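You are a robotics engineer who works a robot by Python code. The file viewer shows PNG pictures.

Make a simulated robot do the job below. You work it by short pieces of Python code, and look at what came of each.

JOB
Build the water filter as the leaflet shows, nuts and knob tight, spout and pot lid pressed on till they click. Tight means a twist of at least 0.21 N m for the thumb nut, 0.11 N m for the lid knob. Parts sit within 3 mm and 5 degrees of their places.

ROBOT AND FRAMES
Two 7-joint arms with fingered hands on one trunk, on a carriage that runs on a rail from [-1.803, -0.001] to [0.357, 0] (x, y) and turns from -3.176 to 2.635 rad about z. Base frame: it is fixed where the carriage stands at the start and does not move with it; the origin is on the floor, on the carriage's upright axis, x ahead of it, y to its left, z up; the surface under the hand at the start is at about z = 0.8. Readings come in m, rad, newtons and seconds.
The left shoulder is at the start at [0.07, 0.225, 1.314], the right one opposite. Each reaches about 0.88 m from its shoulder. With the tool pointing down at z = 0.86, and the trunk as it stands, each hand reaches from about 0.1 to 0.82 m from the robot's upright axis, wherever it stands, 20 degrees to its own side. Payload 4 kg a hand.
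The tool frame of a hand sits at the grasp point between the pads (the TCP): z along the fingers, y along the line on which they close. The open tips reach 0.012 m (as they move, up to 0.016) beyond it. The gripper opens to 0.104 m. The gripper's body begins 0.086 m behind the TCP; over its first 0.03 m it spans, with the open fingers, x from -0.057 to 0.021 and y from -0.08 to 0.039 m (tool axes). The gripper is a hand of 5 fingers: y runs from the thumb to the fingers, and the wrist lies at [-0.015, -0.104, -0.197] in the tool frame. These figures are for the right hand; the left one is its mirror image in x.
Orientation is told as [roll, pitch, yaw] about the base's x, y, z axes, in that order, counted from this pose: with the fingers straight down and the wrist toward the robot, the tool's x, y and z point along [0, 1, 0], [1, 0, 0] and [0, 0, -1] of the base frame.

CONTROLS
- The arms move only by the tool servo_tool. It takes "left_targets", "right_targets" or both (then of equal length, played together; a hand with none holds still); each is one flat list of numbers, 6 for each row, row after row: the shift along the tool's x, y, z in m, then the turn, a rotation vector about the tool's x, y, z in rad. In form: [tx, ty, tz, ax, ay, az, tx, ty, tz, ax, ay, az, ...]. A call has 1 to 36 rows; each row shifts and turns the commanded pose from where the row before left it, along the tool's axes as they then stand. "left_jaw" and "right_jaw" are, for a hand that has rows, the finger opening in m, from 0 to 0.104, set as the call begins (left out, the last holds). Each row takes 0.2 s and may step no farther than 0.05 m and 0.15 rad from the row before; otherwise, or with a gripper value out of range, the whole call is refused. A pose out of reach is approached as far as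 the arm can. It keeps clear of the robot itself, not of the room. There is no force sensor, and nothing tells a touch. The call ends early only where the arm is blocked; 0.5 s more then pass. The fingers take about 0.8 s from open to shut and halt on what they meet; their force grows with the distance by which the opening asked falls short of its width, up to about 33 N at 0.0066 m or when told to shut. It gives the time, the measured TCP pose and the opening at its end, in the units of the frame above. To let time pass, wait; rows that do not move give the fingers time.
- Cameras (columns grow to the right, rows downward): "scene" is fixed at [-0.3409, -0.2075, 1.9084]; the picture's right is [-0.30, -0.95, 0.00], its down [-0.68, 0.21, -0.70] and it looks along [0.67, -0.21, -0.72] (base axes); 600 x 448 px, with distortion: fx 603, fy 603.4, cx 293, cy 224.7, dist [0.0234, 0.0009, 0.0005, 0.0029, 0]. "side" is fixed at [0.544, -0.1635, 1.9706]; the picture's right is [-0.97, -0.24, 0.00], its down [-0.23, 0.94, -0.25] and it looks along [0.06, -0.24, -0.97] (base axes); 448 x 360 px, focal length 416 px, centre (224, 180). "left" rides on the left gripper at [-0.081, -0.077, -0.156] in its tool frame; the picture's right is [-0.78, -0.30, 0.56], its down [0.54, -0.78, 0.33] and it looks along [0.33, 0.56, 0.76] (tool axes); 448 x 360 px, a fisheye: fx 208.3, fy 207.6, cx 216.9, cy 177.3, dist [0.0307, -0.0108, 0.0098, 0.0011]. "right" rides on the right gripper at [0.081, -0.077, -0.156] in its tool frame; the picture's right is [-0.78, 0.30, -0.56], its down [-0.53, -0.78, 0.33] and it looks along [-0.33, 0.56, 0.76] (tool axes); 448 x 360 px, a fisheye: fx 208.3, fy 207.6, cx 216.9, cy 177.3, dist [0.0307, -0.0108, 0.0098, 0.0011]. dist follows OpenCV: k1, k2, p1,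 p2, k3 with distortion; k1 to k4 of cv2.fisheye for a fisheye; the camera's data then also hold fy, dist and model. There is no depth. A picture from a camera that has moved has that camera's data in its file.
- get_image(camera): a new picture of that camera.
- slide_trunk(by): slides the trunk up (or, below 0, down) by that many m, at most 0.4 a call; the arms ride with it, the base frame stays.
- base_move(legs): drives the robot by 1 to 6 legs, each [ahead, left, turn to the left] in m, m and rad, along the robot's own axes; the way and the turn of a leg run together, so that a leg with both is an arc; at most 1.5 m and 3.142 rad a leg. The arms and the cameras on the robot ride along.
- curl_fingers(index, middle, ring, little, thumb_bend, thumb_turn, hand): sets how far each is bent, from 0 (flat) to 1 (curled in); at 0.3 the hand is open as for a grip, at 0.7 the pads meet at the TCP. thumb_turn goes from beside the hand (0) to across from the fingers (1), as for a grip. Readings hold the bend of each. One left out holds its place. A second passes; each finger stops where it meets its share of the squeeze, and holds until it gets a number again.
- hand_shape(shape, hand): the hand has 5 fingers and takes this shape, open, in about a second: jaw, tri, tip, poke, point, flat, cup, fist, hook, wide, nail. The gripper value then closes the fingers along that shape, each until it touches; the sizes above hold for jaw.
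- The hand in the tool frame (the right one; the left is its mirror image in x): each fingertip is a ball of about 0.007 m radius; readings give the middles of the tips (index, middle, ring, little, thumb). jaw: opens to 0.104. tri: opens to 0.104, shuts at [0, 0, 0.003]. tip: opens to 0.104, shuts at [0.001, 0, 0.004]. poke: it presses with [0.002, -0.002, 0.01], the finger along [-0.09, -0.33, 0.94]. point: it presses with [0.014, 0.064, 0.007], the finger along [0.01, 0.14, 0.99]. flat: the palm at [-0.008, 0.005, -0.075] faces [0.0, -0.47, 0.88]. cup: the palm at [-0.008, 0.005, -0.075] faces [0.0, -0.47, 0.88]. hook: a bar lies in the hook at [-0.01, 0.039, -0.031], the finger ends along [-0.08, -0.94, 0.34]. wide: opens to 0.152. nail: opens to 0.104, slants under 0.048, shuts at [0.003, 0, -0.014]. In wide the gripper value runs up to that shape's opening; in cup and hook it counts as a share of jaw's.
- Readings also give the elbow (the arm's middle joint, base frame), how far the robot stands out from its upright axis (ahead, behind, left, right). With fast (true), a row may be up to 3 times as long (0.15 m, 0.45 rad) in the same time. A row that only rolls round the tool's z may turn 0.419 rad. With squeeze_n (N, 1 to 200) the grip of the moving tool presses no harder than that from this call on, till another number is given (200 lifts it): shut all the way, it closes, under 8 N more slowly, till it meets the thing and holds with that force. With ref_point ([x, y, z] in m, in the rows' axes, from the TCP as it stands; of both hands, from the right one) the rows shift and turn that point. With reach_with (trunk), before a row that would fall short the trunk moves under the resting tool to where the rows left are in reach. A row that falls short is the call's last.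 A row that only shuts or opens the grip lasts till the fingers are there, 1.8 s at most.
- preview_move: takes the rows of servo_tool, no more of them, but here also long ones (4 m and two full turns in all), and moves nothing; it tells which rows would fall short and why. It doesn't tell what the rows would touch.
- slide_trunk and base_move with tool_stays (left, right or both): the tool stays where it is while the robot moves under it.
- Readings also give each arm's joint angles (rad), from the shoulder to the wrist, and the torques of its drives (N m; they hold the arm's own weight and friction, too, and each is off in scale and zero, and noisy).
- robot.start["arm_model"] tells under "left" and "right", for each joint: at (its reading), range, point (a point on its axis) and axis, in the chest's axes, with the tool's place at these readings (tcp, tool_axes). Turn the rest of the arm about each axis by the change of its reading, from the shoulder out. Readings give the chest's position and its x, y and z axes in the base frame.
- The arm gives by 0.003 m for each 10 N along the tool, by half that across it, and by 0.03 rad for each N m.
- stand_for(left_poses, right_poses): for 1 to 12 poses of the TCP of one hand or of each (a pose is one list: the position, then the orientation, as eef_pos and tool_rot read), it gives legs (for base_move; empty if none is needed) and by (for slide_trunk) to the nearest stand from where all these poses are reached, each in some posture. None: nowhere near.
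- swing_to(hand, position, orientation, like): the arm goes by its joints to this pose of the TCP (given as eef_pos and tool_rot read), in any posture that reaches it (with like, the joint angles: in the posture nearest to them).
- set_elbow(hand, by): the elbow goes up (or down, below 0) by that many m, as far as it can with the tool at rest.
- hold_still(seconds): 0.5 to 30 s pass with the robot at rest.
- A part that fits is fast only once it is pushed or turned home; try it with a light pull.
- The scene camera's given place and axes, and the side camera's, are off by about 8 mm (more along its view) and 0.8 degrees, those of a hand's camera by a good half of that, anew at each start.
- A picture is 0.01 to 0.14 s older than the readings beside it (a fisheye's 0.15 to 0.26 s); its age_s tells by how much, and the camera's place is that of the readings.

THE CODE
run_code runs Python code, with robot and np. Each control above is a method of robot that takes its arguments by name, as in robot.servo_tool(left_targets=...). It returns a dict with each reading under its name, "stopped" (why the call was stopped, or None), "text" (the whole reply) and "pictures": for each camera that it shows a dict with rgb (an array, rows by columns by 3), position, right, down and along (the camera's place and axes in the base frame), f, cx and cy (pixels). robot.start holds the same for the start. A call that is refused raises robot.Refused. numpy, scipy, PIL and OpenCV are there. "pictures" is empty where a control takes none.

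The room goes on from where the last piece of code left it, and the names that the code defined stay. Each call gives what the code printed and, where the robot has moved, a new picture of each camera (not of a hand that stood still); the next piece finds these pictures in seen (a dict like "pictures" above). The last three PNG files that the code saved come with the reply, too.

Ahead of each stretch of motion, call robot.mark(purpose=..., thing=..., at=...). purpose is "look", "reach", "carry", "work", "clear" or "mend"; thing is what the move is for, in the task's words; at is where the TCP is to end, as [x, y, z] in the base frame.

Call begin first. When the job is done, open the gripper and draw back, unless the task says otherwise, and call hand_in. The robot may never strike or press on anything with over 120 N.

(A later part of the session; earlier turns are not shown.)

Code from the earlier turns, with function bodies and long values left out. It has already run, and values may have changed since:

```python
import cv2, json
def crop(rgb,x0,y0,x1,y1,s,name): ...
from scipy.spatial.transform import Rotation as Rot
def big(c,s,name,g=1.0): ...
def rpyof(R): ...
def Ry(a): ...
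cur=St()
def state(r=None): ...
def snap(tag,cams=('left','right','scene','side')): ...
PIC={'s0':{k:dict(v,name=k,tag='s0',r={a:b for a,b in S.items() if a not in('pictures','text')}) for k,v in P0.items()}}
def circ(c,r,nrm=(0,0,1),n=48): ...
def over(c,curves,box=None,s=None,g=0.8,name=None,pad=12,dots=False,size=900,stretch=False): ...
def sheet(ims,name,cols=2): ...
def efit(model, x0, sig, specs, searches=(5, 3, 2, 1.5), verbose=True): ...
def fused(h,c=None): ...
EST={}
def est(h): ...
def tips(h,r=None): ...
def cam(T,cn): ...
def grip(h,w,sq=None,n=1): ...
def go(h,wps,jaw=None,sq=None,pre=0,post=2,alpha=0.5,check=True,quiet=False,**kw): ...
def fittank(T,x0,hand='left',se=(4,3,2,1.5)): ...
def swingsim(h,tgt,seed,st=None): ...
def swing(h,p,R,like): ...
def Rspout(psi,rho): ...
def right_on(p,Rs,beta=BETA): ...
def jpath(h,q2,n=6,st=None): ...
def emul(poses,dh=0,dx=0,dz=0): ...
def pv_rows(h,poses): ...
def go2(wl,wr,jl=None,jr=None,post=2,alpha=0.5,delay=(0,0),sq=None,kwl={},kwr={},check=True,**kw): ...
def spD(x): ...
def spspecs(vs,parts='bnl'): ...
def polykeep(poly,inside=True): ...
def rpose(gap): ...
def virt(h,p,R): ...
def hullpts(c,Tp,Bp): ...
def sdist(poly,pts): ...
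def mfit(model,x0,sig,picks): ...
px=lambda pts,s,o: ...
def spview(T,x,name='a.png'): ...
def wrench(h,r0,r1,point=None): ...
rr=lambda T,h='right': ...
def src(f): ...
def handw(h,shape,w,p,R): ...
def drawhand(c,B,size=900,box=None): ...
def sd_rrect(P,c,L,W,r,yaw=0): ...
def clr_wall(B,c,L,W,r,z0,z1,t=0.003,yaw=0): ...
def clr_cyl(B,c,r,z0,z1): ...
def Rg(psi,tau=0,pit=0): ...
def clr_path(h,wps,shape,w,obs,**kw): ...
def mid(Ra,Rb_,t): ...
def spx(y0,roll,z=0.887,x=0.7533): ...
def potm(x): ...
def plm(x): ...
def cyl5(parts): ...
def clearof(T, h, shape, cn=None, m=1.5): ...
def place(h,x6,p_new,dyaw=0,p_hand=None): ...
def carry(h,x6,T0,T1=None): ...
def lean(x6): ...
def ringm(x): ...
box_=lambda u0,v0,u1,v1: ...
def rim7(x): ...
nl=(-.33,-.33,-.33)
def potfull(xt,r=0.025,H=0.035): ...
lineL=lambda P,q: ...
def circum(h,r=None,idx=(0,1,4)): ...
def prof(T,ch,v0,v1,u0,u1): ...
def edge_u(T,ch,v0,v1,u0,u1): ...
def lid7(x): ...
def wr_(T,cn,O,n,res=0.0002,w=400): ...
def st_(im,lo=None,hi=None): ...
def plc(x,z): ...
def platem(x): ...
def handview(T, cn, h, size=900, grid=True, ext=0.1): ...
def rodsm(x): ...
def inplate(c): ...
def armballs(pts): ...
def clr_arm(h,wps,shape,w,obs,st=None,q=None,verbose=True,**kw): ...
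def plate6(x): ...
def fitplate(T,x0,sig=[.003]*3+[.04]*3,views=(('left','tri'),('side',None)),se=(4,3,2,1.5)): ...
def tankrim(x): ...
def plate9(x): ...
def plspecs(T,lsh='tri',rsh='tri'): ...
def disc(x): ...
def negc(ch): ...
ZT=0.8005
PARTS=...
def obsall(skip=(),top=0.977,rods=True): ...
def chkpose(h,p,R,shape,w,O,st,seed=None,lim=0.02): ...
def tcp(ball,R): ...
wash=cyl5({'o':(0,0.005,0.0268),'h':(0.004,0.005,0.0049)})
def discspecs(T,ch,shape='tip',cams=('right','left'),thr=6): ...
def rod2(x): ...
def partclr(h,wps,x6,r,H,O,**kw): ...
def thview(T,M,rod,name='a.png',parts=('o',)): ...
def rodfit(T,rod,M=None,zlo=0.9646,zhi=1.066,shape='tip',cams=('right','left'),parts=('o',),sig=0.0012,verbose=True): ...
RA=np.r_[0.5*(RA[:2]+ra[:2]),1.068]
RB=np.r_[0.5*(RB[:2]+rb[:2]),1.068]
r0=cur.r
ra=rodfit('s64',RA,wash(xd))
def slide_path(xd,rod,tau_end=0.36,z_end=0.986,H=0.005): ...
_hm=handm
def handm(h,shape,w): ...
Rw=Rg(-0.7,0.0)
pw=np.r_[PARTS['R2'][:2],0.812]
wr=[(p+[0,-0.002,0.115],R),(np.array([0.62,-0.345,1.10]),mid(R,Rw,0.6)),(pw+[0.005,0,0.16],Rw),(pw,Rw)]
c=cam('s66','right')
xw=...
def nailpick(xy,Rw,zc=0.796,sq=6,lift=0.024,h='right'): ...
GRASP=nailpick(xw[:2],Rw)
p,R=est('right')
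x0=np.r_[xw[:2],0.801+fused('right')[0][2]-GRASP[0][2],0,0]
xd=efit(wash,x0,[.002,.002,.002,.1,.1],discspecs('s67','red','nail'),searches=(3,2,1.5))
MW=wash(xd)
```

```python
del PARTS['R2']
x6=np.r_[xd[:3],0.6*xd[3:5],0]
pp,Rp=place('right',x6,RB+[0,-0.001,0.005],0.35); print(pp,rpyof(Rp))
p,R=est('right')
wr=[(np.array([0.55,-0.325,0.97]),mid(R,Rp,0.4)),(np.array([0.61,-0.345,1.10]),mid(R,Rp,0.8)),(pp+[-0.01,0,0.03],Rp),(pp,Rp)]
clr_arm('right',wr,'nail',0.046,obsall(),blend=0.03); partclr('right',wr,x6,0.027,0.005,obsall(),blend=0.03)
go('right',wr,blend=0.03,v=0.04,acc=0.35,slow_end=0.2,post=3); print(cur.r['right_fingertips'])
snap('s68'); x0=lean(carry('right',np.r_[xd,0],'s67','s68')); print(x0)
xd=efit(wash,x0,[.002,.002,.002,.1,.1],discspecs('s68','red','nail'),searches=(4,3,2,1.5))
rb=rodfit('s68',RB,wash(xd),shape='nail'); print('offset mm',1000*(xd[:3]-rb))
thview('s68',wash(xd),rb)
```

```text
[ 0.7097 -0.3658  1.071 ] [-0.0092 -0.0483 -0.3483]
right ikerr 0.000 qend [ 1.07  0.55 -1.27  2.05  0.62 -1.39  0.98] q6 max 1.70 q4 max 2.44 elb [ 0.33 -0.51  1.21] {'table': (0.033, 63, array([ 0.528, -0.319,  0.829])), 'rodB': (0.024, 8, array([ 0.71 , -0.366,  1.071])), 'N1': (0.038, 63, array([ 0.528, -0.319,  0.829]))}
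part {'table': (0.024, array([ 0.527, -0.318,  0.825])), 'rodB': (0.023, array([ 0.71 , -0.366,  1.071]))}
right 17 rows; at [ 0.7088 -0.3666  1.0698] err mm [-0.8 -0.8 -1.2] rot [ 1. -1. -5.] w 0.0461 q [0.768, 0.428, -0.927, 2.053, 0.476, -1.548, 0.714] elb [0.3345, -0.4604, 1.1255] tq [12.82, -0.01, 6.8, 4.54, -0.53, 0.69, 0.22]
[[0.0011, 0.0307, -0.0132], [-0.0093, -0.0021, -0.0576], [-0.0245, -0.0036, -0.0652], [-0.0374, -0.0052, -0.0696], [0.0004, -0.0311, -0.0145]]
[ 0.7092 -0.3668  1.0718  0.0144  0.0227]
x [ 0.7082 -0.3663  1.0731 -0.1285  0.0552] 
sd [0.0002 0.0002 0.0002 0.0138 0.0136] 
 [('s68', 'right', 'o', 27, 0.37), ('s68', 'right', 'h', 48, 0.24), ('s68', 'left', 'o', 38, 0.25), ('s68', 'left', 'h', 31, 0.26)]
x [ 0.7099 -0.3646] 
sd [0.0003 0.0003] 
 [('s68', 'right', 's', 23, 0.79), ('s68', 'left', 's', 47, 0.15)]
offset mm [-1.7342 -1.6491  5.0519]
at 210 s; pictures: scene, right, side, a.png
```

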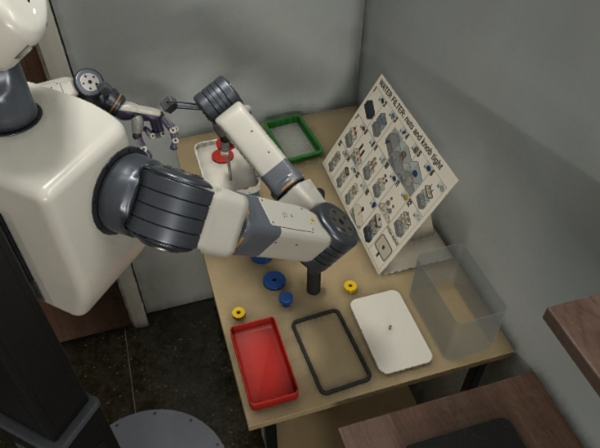

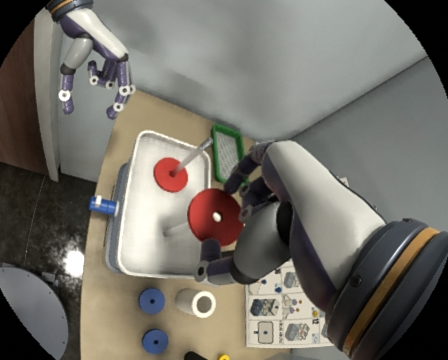

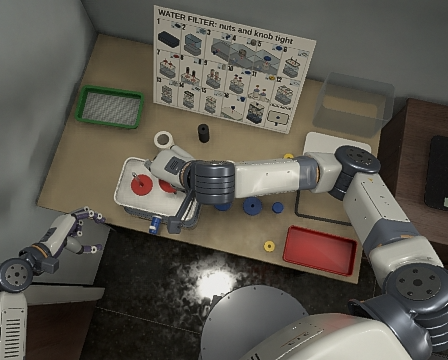

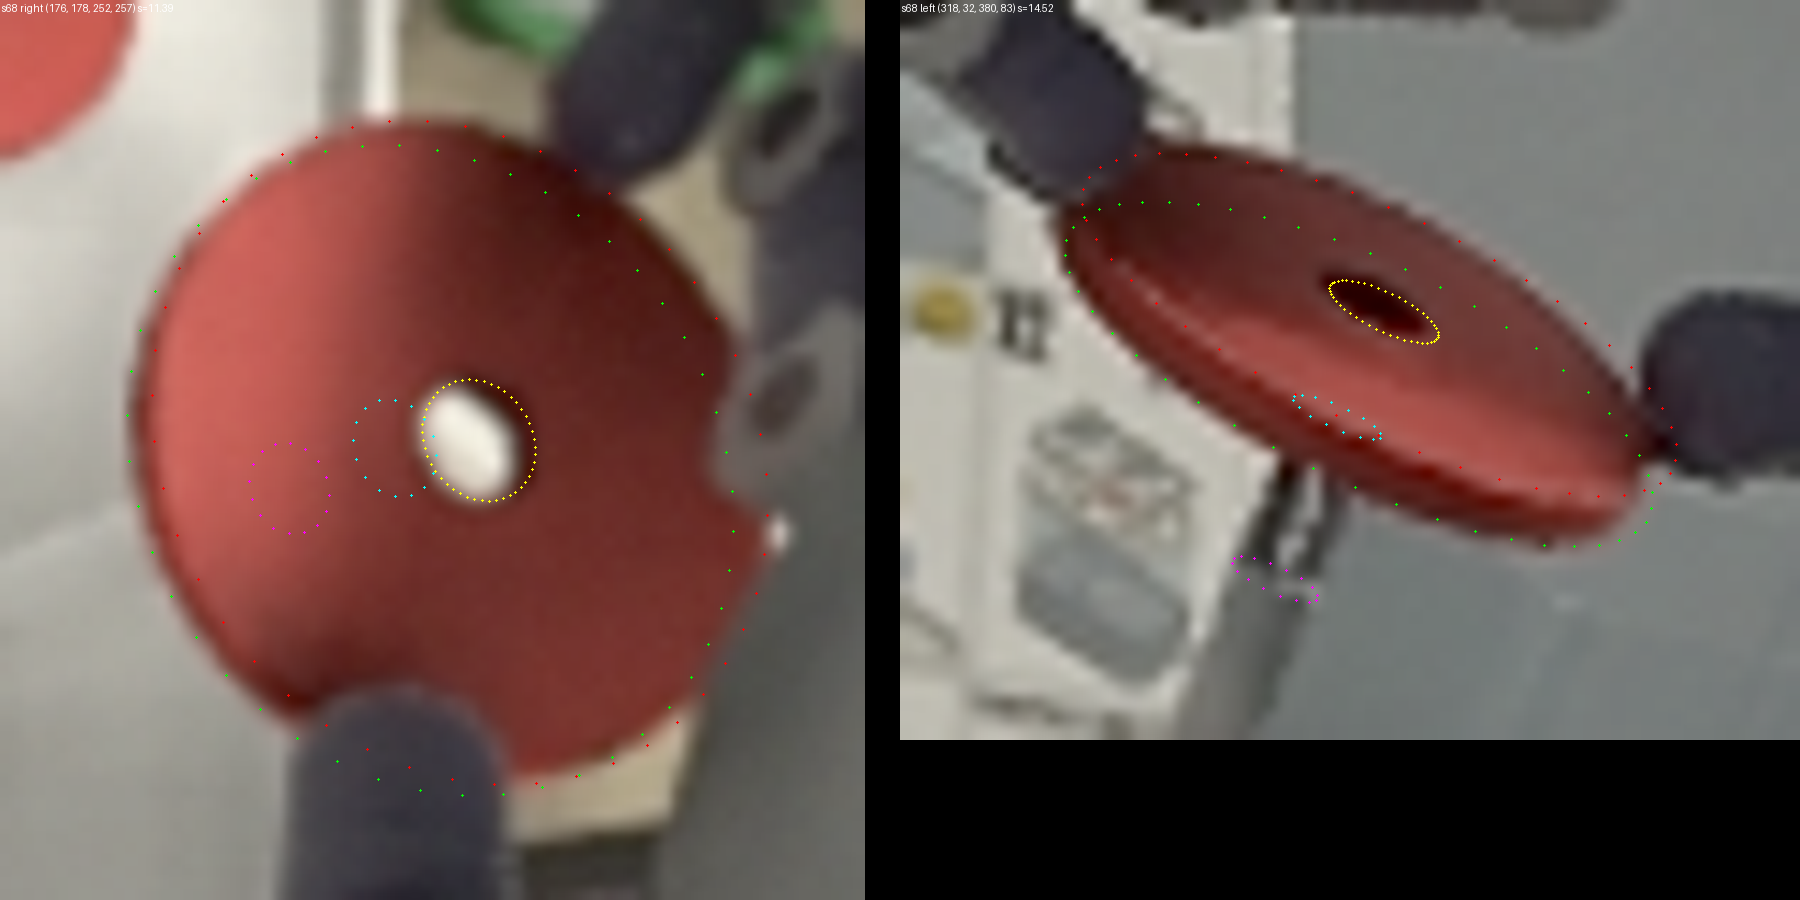

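```python
XPL=np.r_[0.75315,-0.3653,0.9555,0,0,-0.007]
def occl(c,prisms,m=2.0):
    hs=[np.float32(hullpts(c,*p_)) for p_ in prisms]
    return lambda P,q: np.array([all(cv2.pointPolygonTest(h_,(float(a),float(b)),True)<-m for h_ in hs) for a,b in q]) if len(q) else np.zeros(0,bool)
def both(*ks): return lambda P,q: np.logical_and.reduce([k(P,q)*np.ones(len(q),bool) for k in ks])
WORLD=dict(zlo={'A':0.972,'B':0.9646},prisms=[],extra={},specs=[])
def world():
    W=plate6(XPL); d={'wo':W['o'],'wi':W['i'],'wf':W['f']}
    for n,P in (('A',RA),('B',RB)):
        if WORLD['zlo'][n]<1.06: d['rod'+n]=(circ((*P[:2],1.0675),0.004),circ((*P[:2],WORLD['zlo'][n]),0.004))
    d.update(WORLD['extra']); return d
def relfit(T,pm,x0,sig,pspecs,shape,occ=('o',),cams=('right','left'),searches=(3,2,1.5,1.2),hand='right'):
    W=world(); n=len(x0); C={cn:cam(T,cn) for cn in cams}
    def model(x):
        M={**W,**pm(x[:n])}; out={}
        for i,cn in enumerate(cams):
            d=x[n+6*i:n+6*i+6]; Rd=Rot.from_rotvec(d[3:]).as_matrix(); c0=C[cn]['position']
            for k,(a,b) in M.items(): out[k+'@'+cn]=((a-c0)@Rd.T+c0+d[:3],(b-c0)@Rd.T+c0+d[:3])
        return out
    sp=[]; M0=pm(np.array(x0))
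    for cn in cams:
        c=C[cn]; kh=clearof(T,hand,shape,cn=cn,m=3); ko=occl(c,[M0[k] for k in occ],3); ks=occl(c,WORLD['prisms'],1.5)
        if cn!=hand and cn in('left','right'): kh=both(kh,clearof(T,cn,PIC[T][cn]['r'][cn+'_shape'],m=3))
        kw=both(kh,ko,ks); sp+=[(c,'wo@'+cn,'top','lum',8,kw),(c,'wi@'+cn,'topfar',nl,6,kw),(c,'wf@'+cn,'topfar','lum',6,kw)]
        for r_ in 'AB':
            if 'rod'+r_ in W: sp.append((c,'rod%s@%s'%(r_,cn),'sil',nl,5,both(kh,ko,lambda P,q,z=WORLD['zlo'][r_]:(P[:,2]>z+1e-4))))
        for k,mode,ch,thr in WORLD['specs']: sp.append((c,k+'@'+cn,mode,ch,thr,both(kh,ko)))
        for s_ in pspecs: sp.append((c,s_[0]+'@'+cn,s_[1],s_[2],s_[3],kh if len(s_)<5 else both(kh,s_[4](c))))
    x=efit(model,np.r_[x0,np.zeros(6*len(cams))],np.r_[sig,np.tile([.0007]*3+[.002]*3,len(cams))],sp,searches=searches,verbose=False)
    print(T,'part',x[:n],'cam d',np.round(1000*x[n:],1))
    global LASTM; LASTM=model(x)
    return x[:n]
def relview(T,keys,name='a.png',cams=('right','left'),size=900,g=0.7,pad=8):
    sheet([over(cam(T,cn),[a for k in keys for a in (LASTM[k+'@'+cn] if k not in 'hi' else LASTM[k+'@'+cn][:1])],size=size,pad=pad,g=g) for cn in cams],name)
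WSP=[('o','sil','red',6),('h','top',negc('red'),6)]
xd=relfit('s68',wash,xd,[.002,.002,.002,.1,.1],WSP,'nail'); print('offset mm',1000*(xd[:3]-RB))
relview('s68',['o','h']); relview('s68',['rodA','rodB','wo','wf'],'b.png')
_=relfit('s64',wash,np.r_[0.796,-0.3652,1.0662,-0.015,-0.0034],[.002,.002,.002,.1,.1],WSP,'nail'); print('offset mm',1000*(_[:3]-RA))
```

```text
s68 part [ 0.709  -0.3678  1.0729 -0.1438  0.0444] cam d [-0.8  1.1  0.1  1.5  0.4  1.3 -0.4  0.3  0.1  0.4  1.1  0.9]
offset mm [-1.0018 -2.7517  4.8803]
s64 part [ 0.796  -0.366   1.0658 -0.0192 -0.0105] cam d [-0.1  1.2  1.3  0.6  1.1 -0.3 -0.4 -0.2  0.1 -0.7  0.2 -0.5]
offset mm [-0.088  -0.4084 -2.1871]
at 210 s; pictures: a.png, b.png
```

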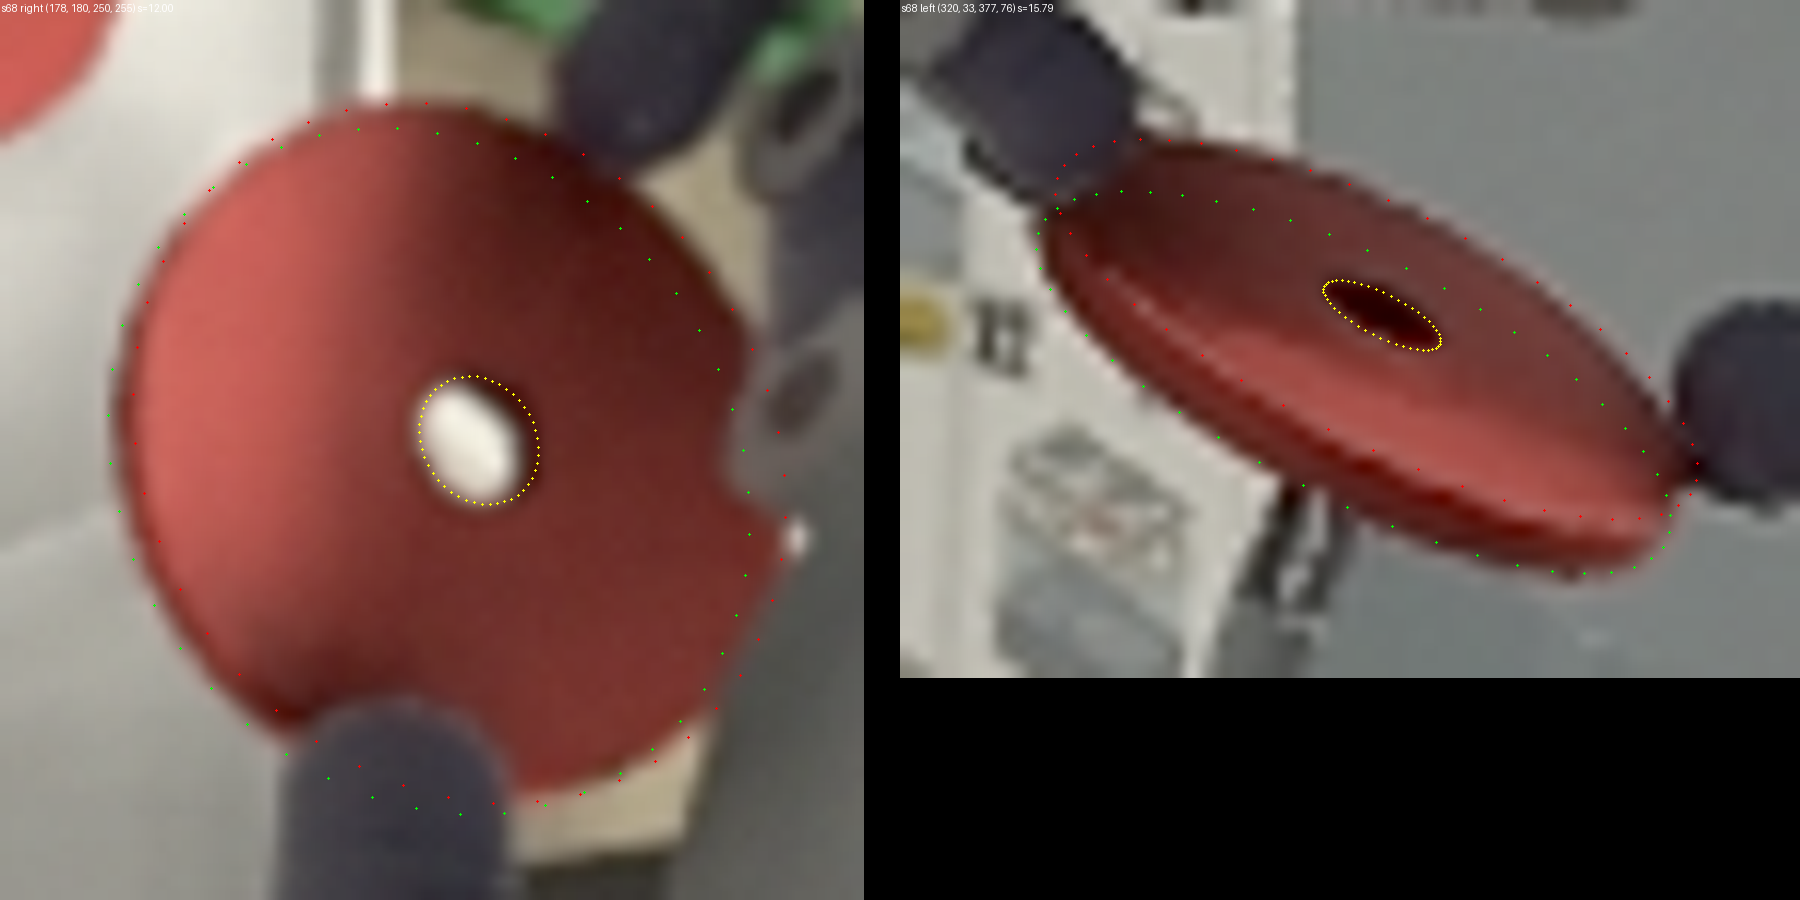

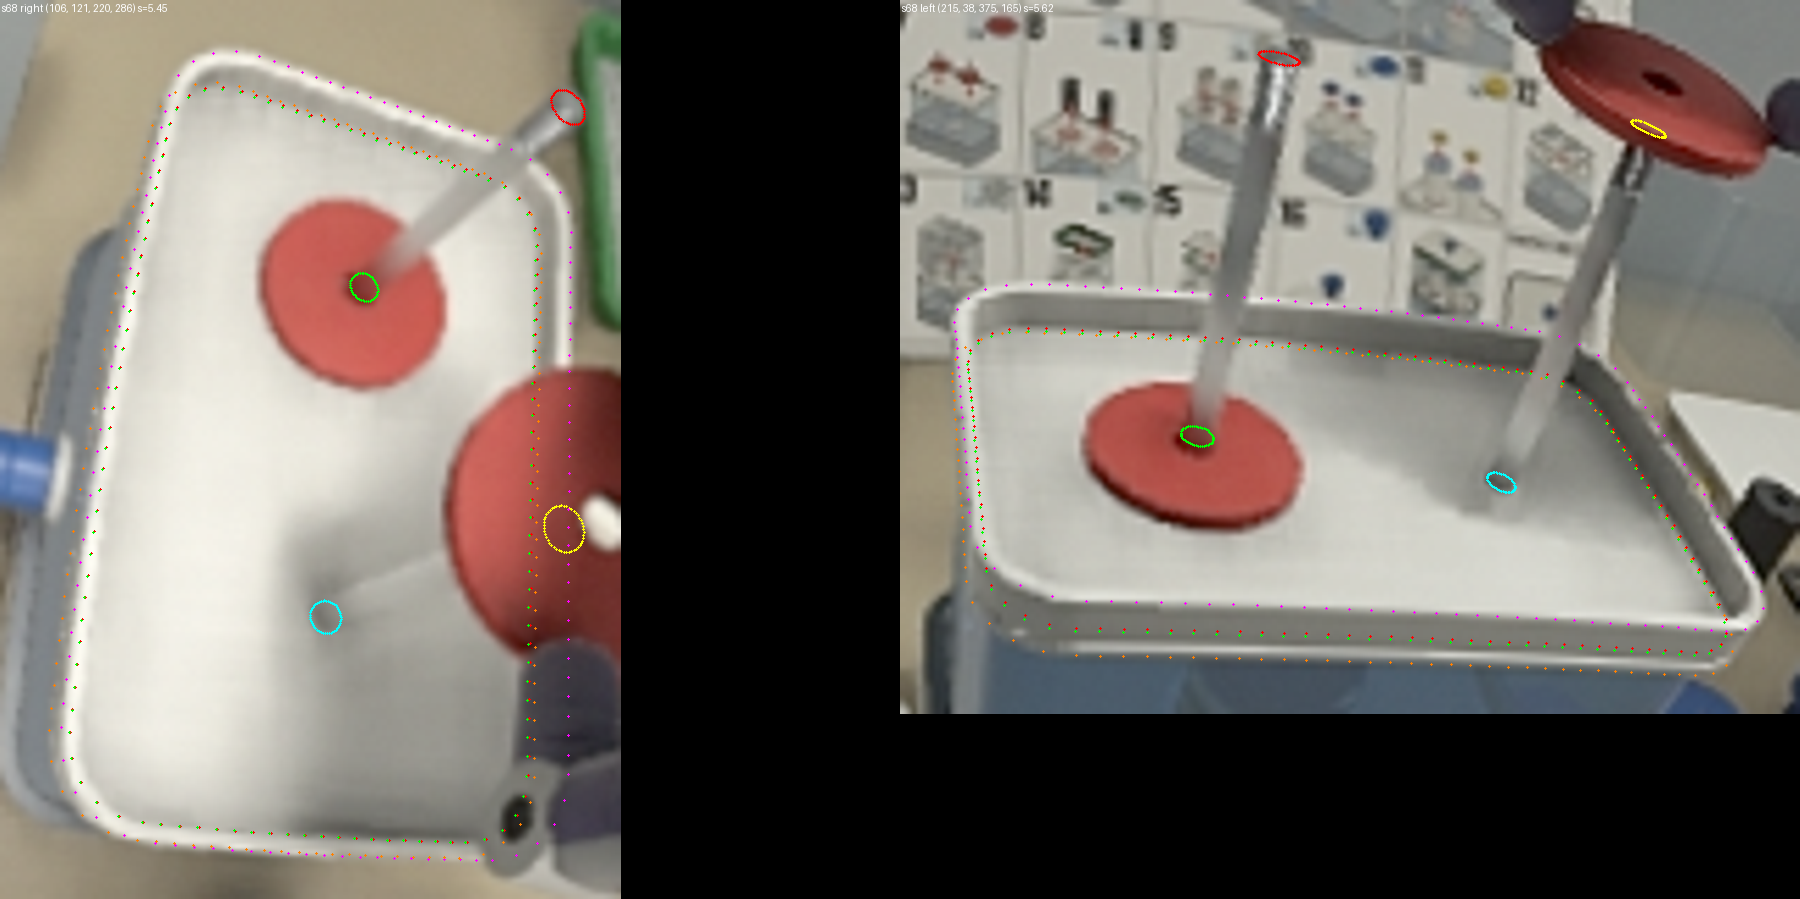

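```python
def shift_to(h,x5,p_new,lev=1.0):
    # commanded pose that takes the held part (world estimate x5) to p_new, levelled
    p,R=est(h); pm,Rm=fused(h); D=Rot.from_rotvec([-lev*x5[3],-lev*x5[4],0]).as_matrix()
    return np.array(p_new)+D@(pm-x5[:3])+(p-pm),D@R
pt,Rt=shift_to('right',xd,RB+[0,0,-0.003],0.9); r0=cur.r
go('right',[(pt+[0,0,0.0055],Rt),(pt,Rt)],v=0.004,w=0.07,blend=0,alpha=0,post=3); print(cur.r['right_fingertips'],wrench('right',r0,cur.r))
snap('s69'); x0=lean(carry('right',np.r_[xd,0],'s68','s69')); print(x0)
xd=relfit('s69',wash,x0,[.002,.002,.002,.1,.1],WSP,'nail'); print('offset mm',1000*(xd[:3]-RB))
relview('s69',['o','h'])
```

```text
right 8 rows; at [ 0.7092 -0.3635  1.0622] err mm [-1.2 -0.4 -0.5] rot [-2.  2. -1.] w 0.0461 q [0.707, 0.454, -0.862, 2.04, 0.557, -1.452, 0.717] elb [0.3171, -0.4553, 1.1171] tq [13.09, 0.07, 6.39, 4.64, -0.4, 0.68, 0.2]
[[0.0011, 0.0307, -0.0132], [-0.0093, -0.0021, -0.0576], [-0.0245, -0.0036, -0.0652], [-0.0374, -0.0052, -0.0696], [0.0004, -0.0311, -0.0145]] [-0.12  0.53 -0.15 -0.02  0.02  0.02]
[ 0.7093 -0.365   1.0651 -0.0175  0.007 ]
s69 part [ 0.7095 -0.3658  1.0639 -0.04   -0.0175] cam d [-0.4  0.6  0.5  0.8 -0.   1.3 -0.3  0.3  0.   0.1  0.8  0.7]
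offset mm [-0.4688 -0.8087 -4.1273]
at 211 s; pictures: scene, right, side, a.png
```

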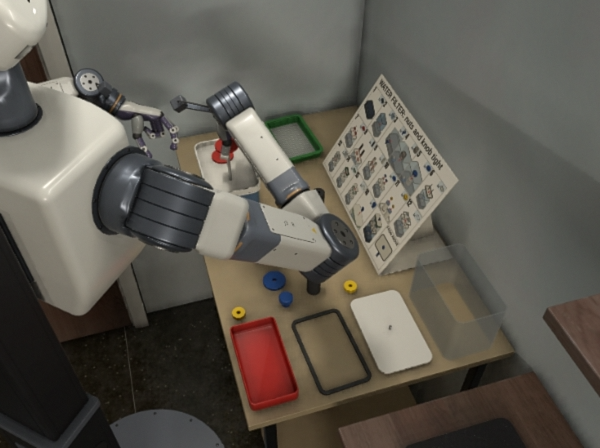

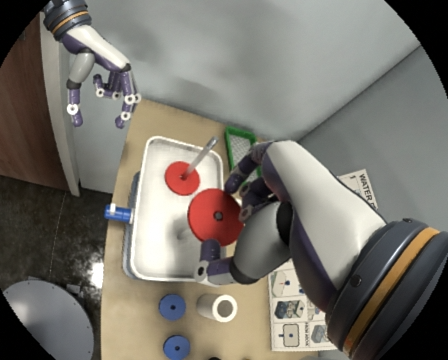

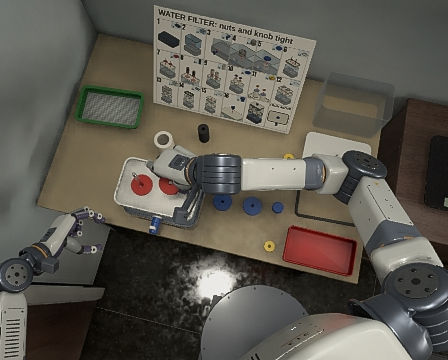

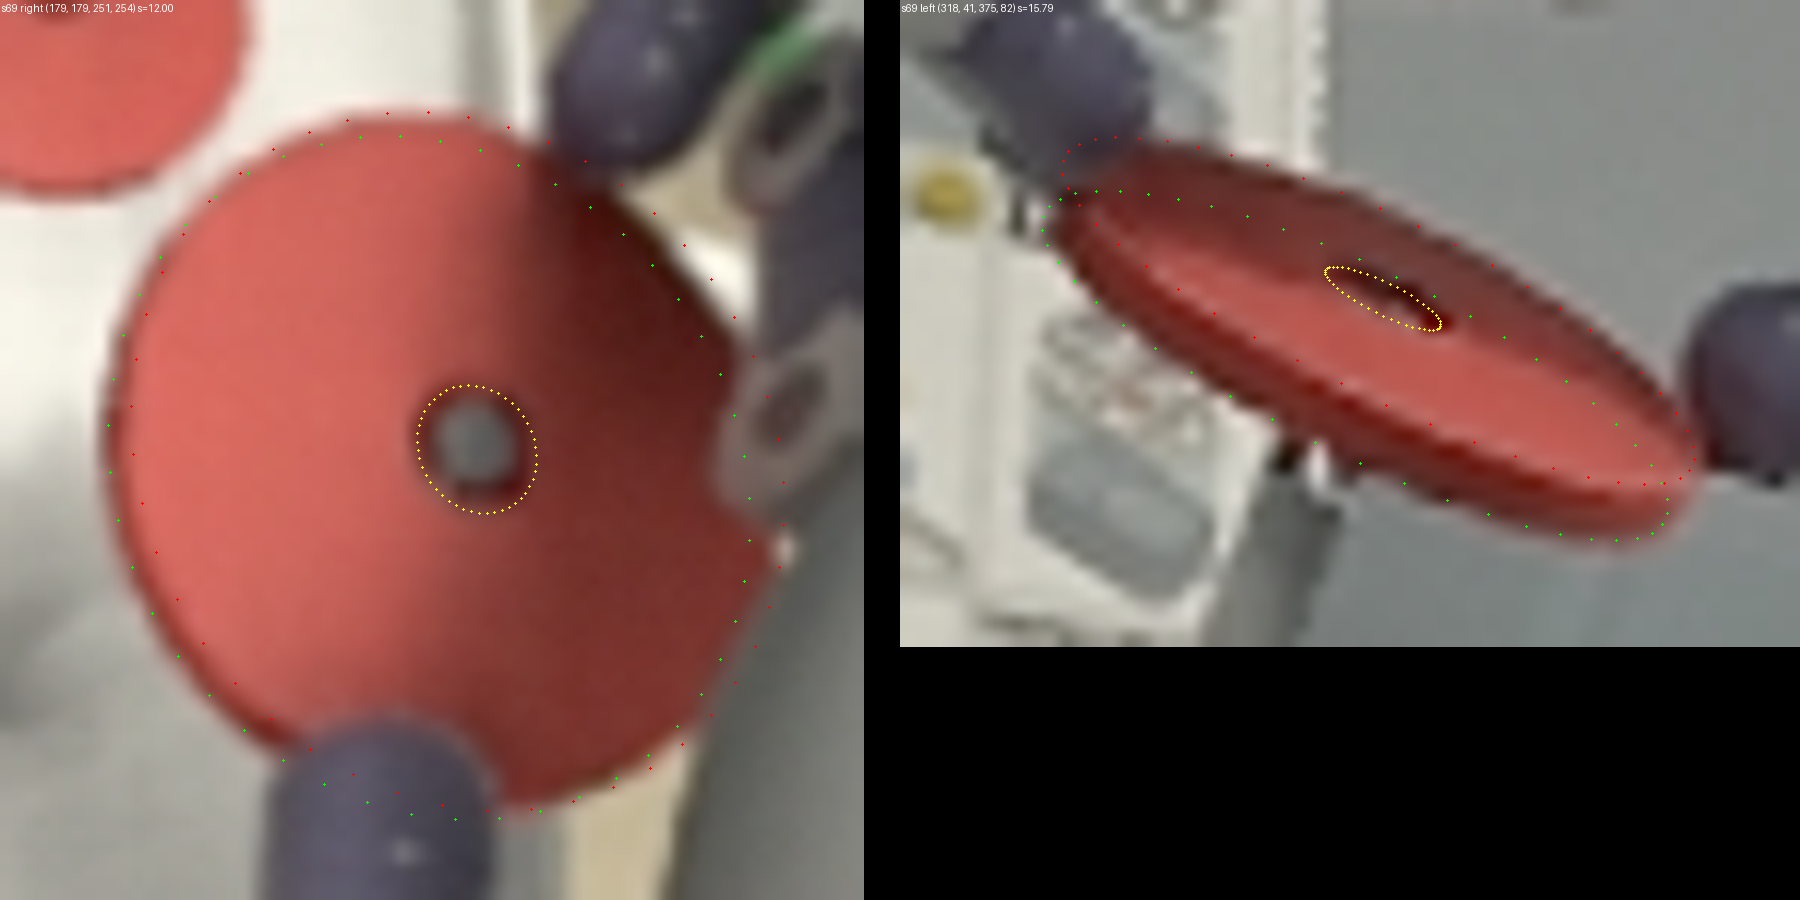

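```python
def tube(x): return {'o':(circ((x[0],x[1],x[2]),x[3]),circ((x[0],x[1],ZT),x[3])),'h':(circ((x[0],x[1],x[2]),x[4]),circ((x[0],x[1],x[2]-0.001),x[4]))}
TB={}
for n,V in [('C1',[('s31','left'),('s32','left'),('s54','left'),('s55','left'),('s66','side'),('s66','scene'),('s56','right')]),('C2',[('s33','right'),('s55','right'),('s32','left'),('s37','left'),('s31','side'),('s66','scene')])]:
    sp=[(cam(T,cn),'o','sil','dark',8) for T,cn in V]
    TB[n]=efit(tube,[*PARTS[n][:2],0.874,0.016,0.005],[.002,.002,.003,.001,1e-5],sp,searches=(2,1.5,1.2),verbose=False); print(n,TB[n])
for n,V in [('S1',[('s32','left'),('s54','left'),('s55','left'),('s66','side'),('s66','scene')]),('S2',[('s31','left'),('s32','left'),('s55','left'),('s68','right'),('s69','right'),('s66','side'),('s66','scene')])]:
    sp=[]
    for T,cn in V: sp+=[(cam(T,cn),'o','topfar','lum',8),(cam(T,cn),'h','top',nl,8)]
    TB[n]=efit(tube,[*PARTS[n][:2],0.874,0.0256,0.017],[.002,.002,.003,.001,.001],sp,searches=(2,1.5,1.2),verbose=False); print(n,TB[n])
sheet([over(cam(T,cn),list(tube(TB[n])['o'])+[tube(TB[n])['h'][0]],size=600,pad=6,g=0.6) for n,T,cn in [('C1','s31','left'),('C1','s54','left'),('C2','s33','right'),('S1','s54','left'),('S2','s31','left'),('S2','s69','right')]],'a.png',3)
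st=state()
for psi in (-0.9,-0.6,-0.3,0,0.3,0.6):
    print(psi,[chkpose('right',(*P[:2],1.16),Rg(psi,0),'tri',0.03,{},st)[:2] for P in (RA,RB)],chkpose('right',(*TB['S1'][:2],0.864),Rg(psi,0),'tri',0.066,obsall(skip=('S1',)),st)[::3])
```

```text
C1 [ 0.6986 -0.5804  0.8746  0.0156  0.005 ]
C2 [ 0.4629 -0.4909  0.8743  0.0156  0.005 ]
S1 [ 0.7995 -0.5225  0.8746  0.0258  0.0166]
S2 [ 0.5997 -0.481   0.8747  0.0258  0.0167]
-0.9 [('ik 0.000', array([ 1.11,  0.07, -0.99,  1.66,  0.4 , -1.93,  1.16])), ('ik 0.000', array([ 1.29,  0.36, -1.23,  2.  ,  0.74, -1.91,  1.49]))] ('ik 0.000', {'rodA': (0.01, 76)})
-0.6 [('ik 0.000', array([ 1.12,  0.16, -0.99,  1.71,  0.54, -1.75,  0.94])), ('ik 0.000', array([ 1.04,  0.34, -0.95,  2.04,  0.6 , -1.87,  1.01]))] ('ik 0.000', {'rodA': (0.014, 76)})
-0.3 [('ik 0.000', array([ 1.13,  0.24, -0.98,  1.72,  0.71, -1.58,  0.68])), ('ik 0.000', array([ 1.05,  0.42, -0.93,  2.04,  0.77, -1.68,  0.76]))] ('ik 0.000', {})
0 [('ik 0.000', array([ 1.14,  0.28, -0.97,  1.68,  0.92, -1.45,  0.37])), ('ik 0.000', array([ 1.06,  0.48, -0.91,  1.99,  0.96, -1.52,  0.45]))] ('ik 0.000', {})
0.3 [('ik 0.000', array([ 1.17,  0.3 , -0.96,  1.59,  1.14, -1.38,  0.02])), ('ik 0.000', array([ 1.08,  0.51, -0.91,  1.91,  1.18, -1.42,  0.11]))] ('ik 0.000', {})
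0.6 [('ik 0.000', array([ 1.2 ,  0.28, -0.96,  1.46,  1.35, -1.39, -0.35])), ('ik 0.000', array([ 1.11,  0.5 , -0.92,  1.8 ,  1.39, -1.41, -0.24]))] ('ik 0.008', {})
at 211 s; pictures: a.png
```

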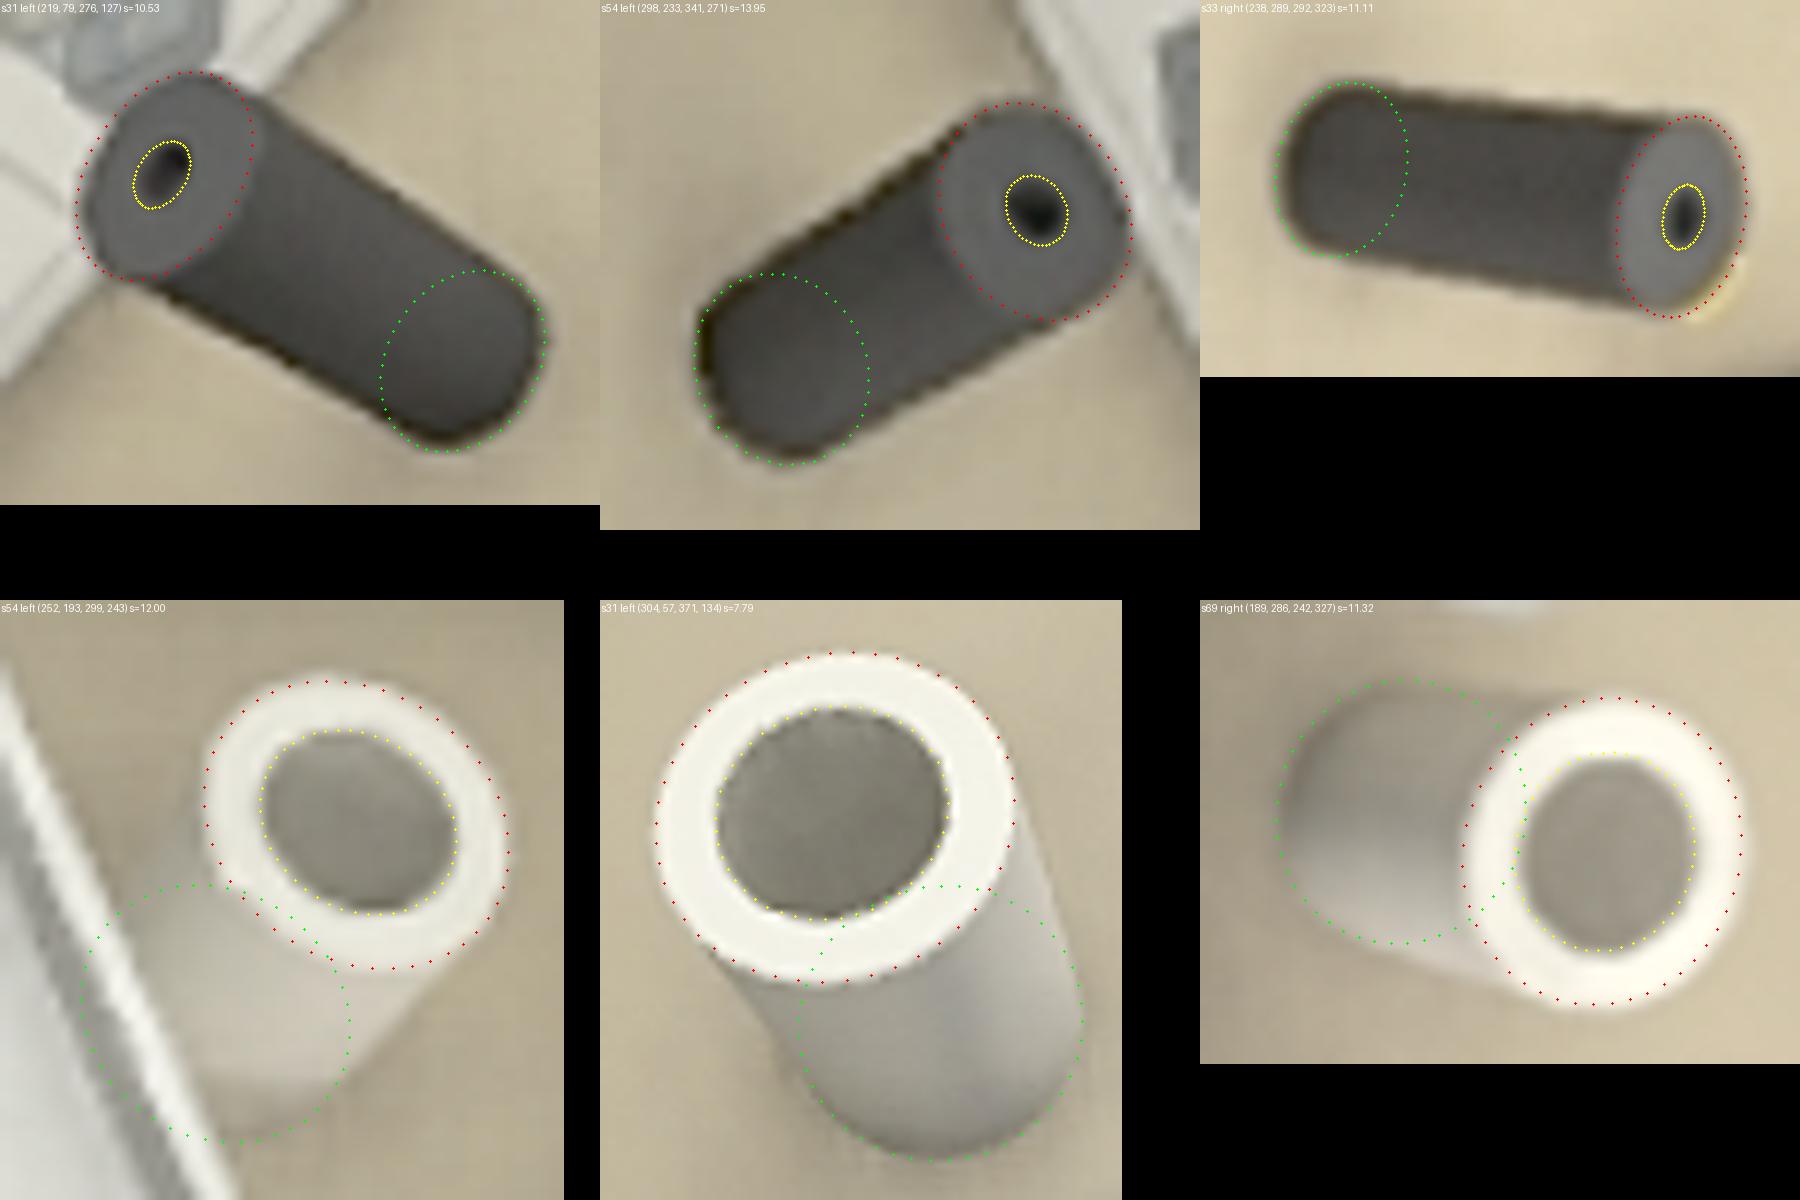

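```python
wr=slide_path(xd,RB,z_end=0.984)
clr_arm('right',wr,'nail',0.046,obsall(),blend=0.008)
go('right',wr,blend=0.008,v=0.015,w=0.08,alpha=0,post=1); print(cur.r['right_fingertips'])
robot.mark(purpose='clear',thing='second red washer',at=[float(RB[0]),float(RB[1]),1.09])
grip('right',0.053,n=1)
p,R=est('right'); Rc_=Rg(-0.2,0.0); pc=np.r_[TB['C1'][:2],0.8635]
wr=[(p+[0,-0.002,0.112],R),(np.array([0.70,-0.50,1.08]),mid(R,Rc_,0.7)),(pc+[0,0,0.10],Rc_),(pc+[0,0,0.035],Rc_)]
clr_arm('right',wr,'nail',0.054,obsall(),blend=0.03)
robot.mark(purpose='reach',thing='first black core',at=[float(a) for a in pc])
go('right',wr,blend=0.03,acc=0.4,slow_end=0.3,post=1)
cur.r=robot.hand_shape(shape='tri',hand='right')
snap('s70'); c=cam('s70','right')
xc=efit(tube,TB['C1'],[.002,.002,1e-5,1e-5,1e-5],[(c,'o','sil','dark',8,clearof('s70','right','tri'))],searches=(3,2,1.5))
sheet([over(c,list(tube(xc)['o'])+[t[None] for t in tips('right')[[0,1,4]]],size=800,pad=25),over(cam('s70','left'),[circ((*P[:2],z),0.0268) for P in (RA,RB) for z in (0.9696,0.9646)],size=1000,pad=25)],'a.png')
```

```text
tilt now 0.12711173315894972 centre in tool [-0.0016  0.0013 -0.0044]
right ikerr 0.000 qend [ 0.63  0.59 -0.98  1.88  0.7  -0.99  0.75] q6 max 1.40 q4 max 2.02 elb [ 0.27 -0.46  1.12] {'asm': (0.007, 63, array([ 0.711, -0.361,  0.981])), 'floor': (0.019, 63, array([ 0.711, -0.361,  0.981])), 'rodA': (0.032, 3, array([ 0.711, -0.362,  1.026])), 'rodB': (-0.0, 55, array([ 0.711, -0.361,  0.981]))}
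right 8 rows; at [ 0.7112 -0.3625  0.9807] err mm [ 0.1 -1.1 -0.2] rot [-3. -0.  1.] w 0.0465 q [0.503, 0.506, -0.803, 1.89, 0.665, -1.08, 0.62] elb [0.2659, -0.4304, 1.0831] tq [11.31, 0.46, 5.95, 6.23, -0.05, 0.98, 0.24]
[[0.0011, 0.0307, -0.0132], [-0.0093, -0.0021, -0.0576], [-0.0245, -0.0036, -0.0652], [-0.0374, -0.0052, -0.0696], [0.0009, -0.0303, -0.0137]]
right grip w 0.0528 tips [[-0.0004, 0.0333, -0.0097], [-0.0084, -0.0032, -0.0498], [-0.0259, -0.0063, -0.0598], [-0.0351, -0.0071, -0.0662], [0.0003, -0.0349, -0.0111]] bend [0.56, 0.95, 0.98, 0.99, 0.38, 1.0] pos [0.7115, -0.3627, 0.9812] None
right ikerr 0.000 qend [ 0.79  0.59 -1.    1.26  0.98 -0.8  -0.04] q6 max 1.20 q4 max 2.00 elb [ 0.29 -0.49  1.15] {'asm': (0.016, 62, array([ 0.711, -0.362,  0.991])), 'floor': (0.027, 60, array([ 0.711, -0.362,  0.991])), 'rodA': (0.031, 3, array([ 0.711, -0.362,  0.991])), 'rodB': (0.001, 55, array([ 0.711, -0.362,  0.991])), 'C1': (0.032, 8, array([ 0.699, -0.58 ,  0.899]))}
right 14 rows; at [ 0.6982 -0.5813  0.8986] err mm [-0.3 -0.9  0.1] rot [-3.  1. -1.] w 0.0528 q [0.691, 0.532, -0.796, 1.271, 0.89, -0.892, -0.124] elb [0.2937, -0.4665, 1.1245] tq [15.08, 2.29, 6.36, 5.58, 0.01, 0.85, 0.26]
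x [ 0.6981 -0.58    0.8746  0.0156  0.005 ] 
sd [0.0001 0.0002 0.     0.     0.    ] 
 [('s70', 'right', 'o', 76, 0.15)]
at 218 s; pictures: scene, right, side, a.png
```

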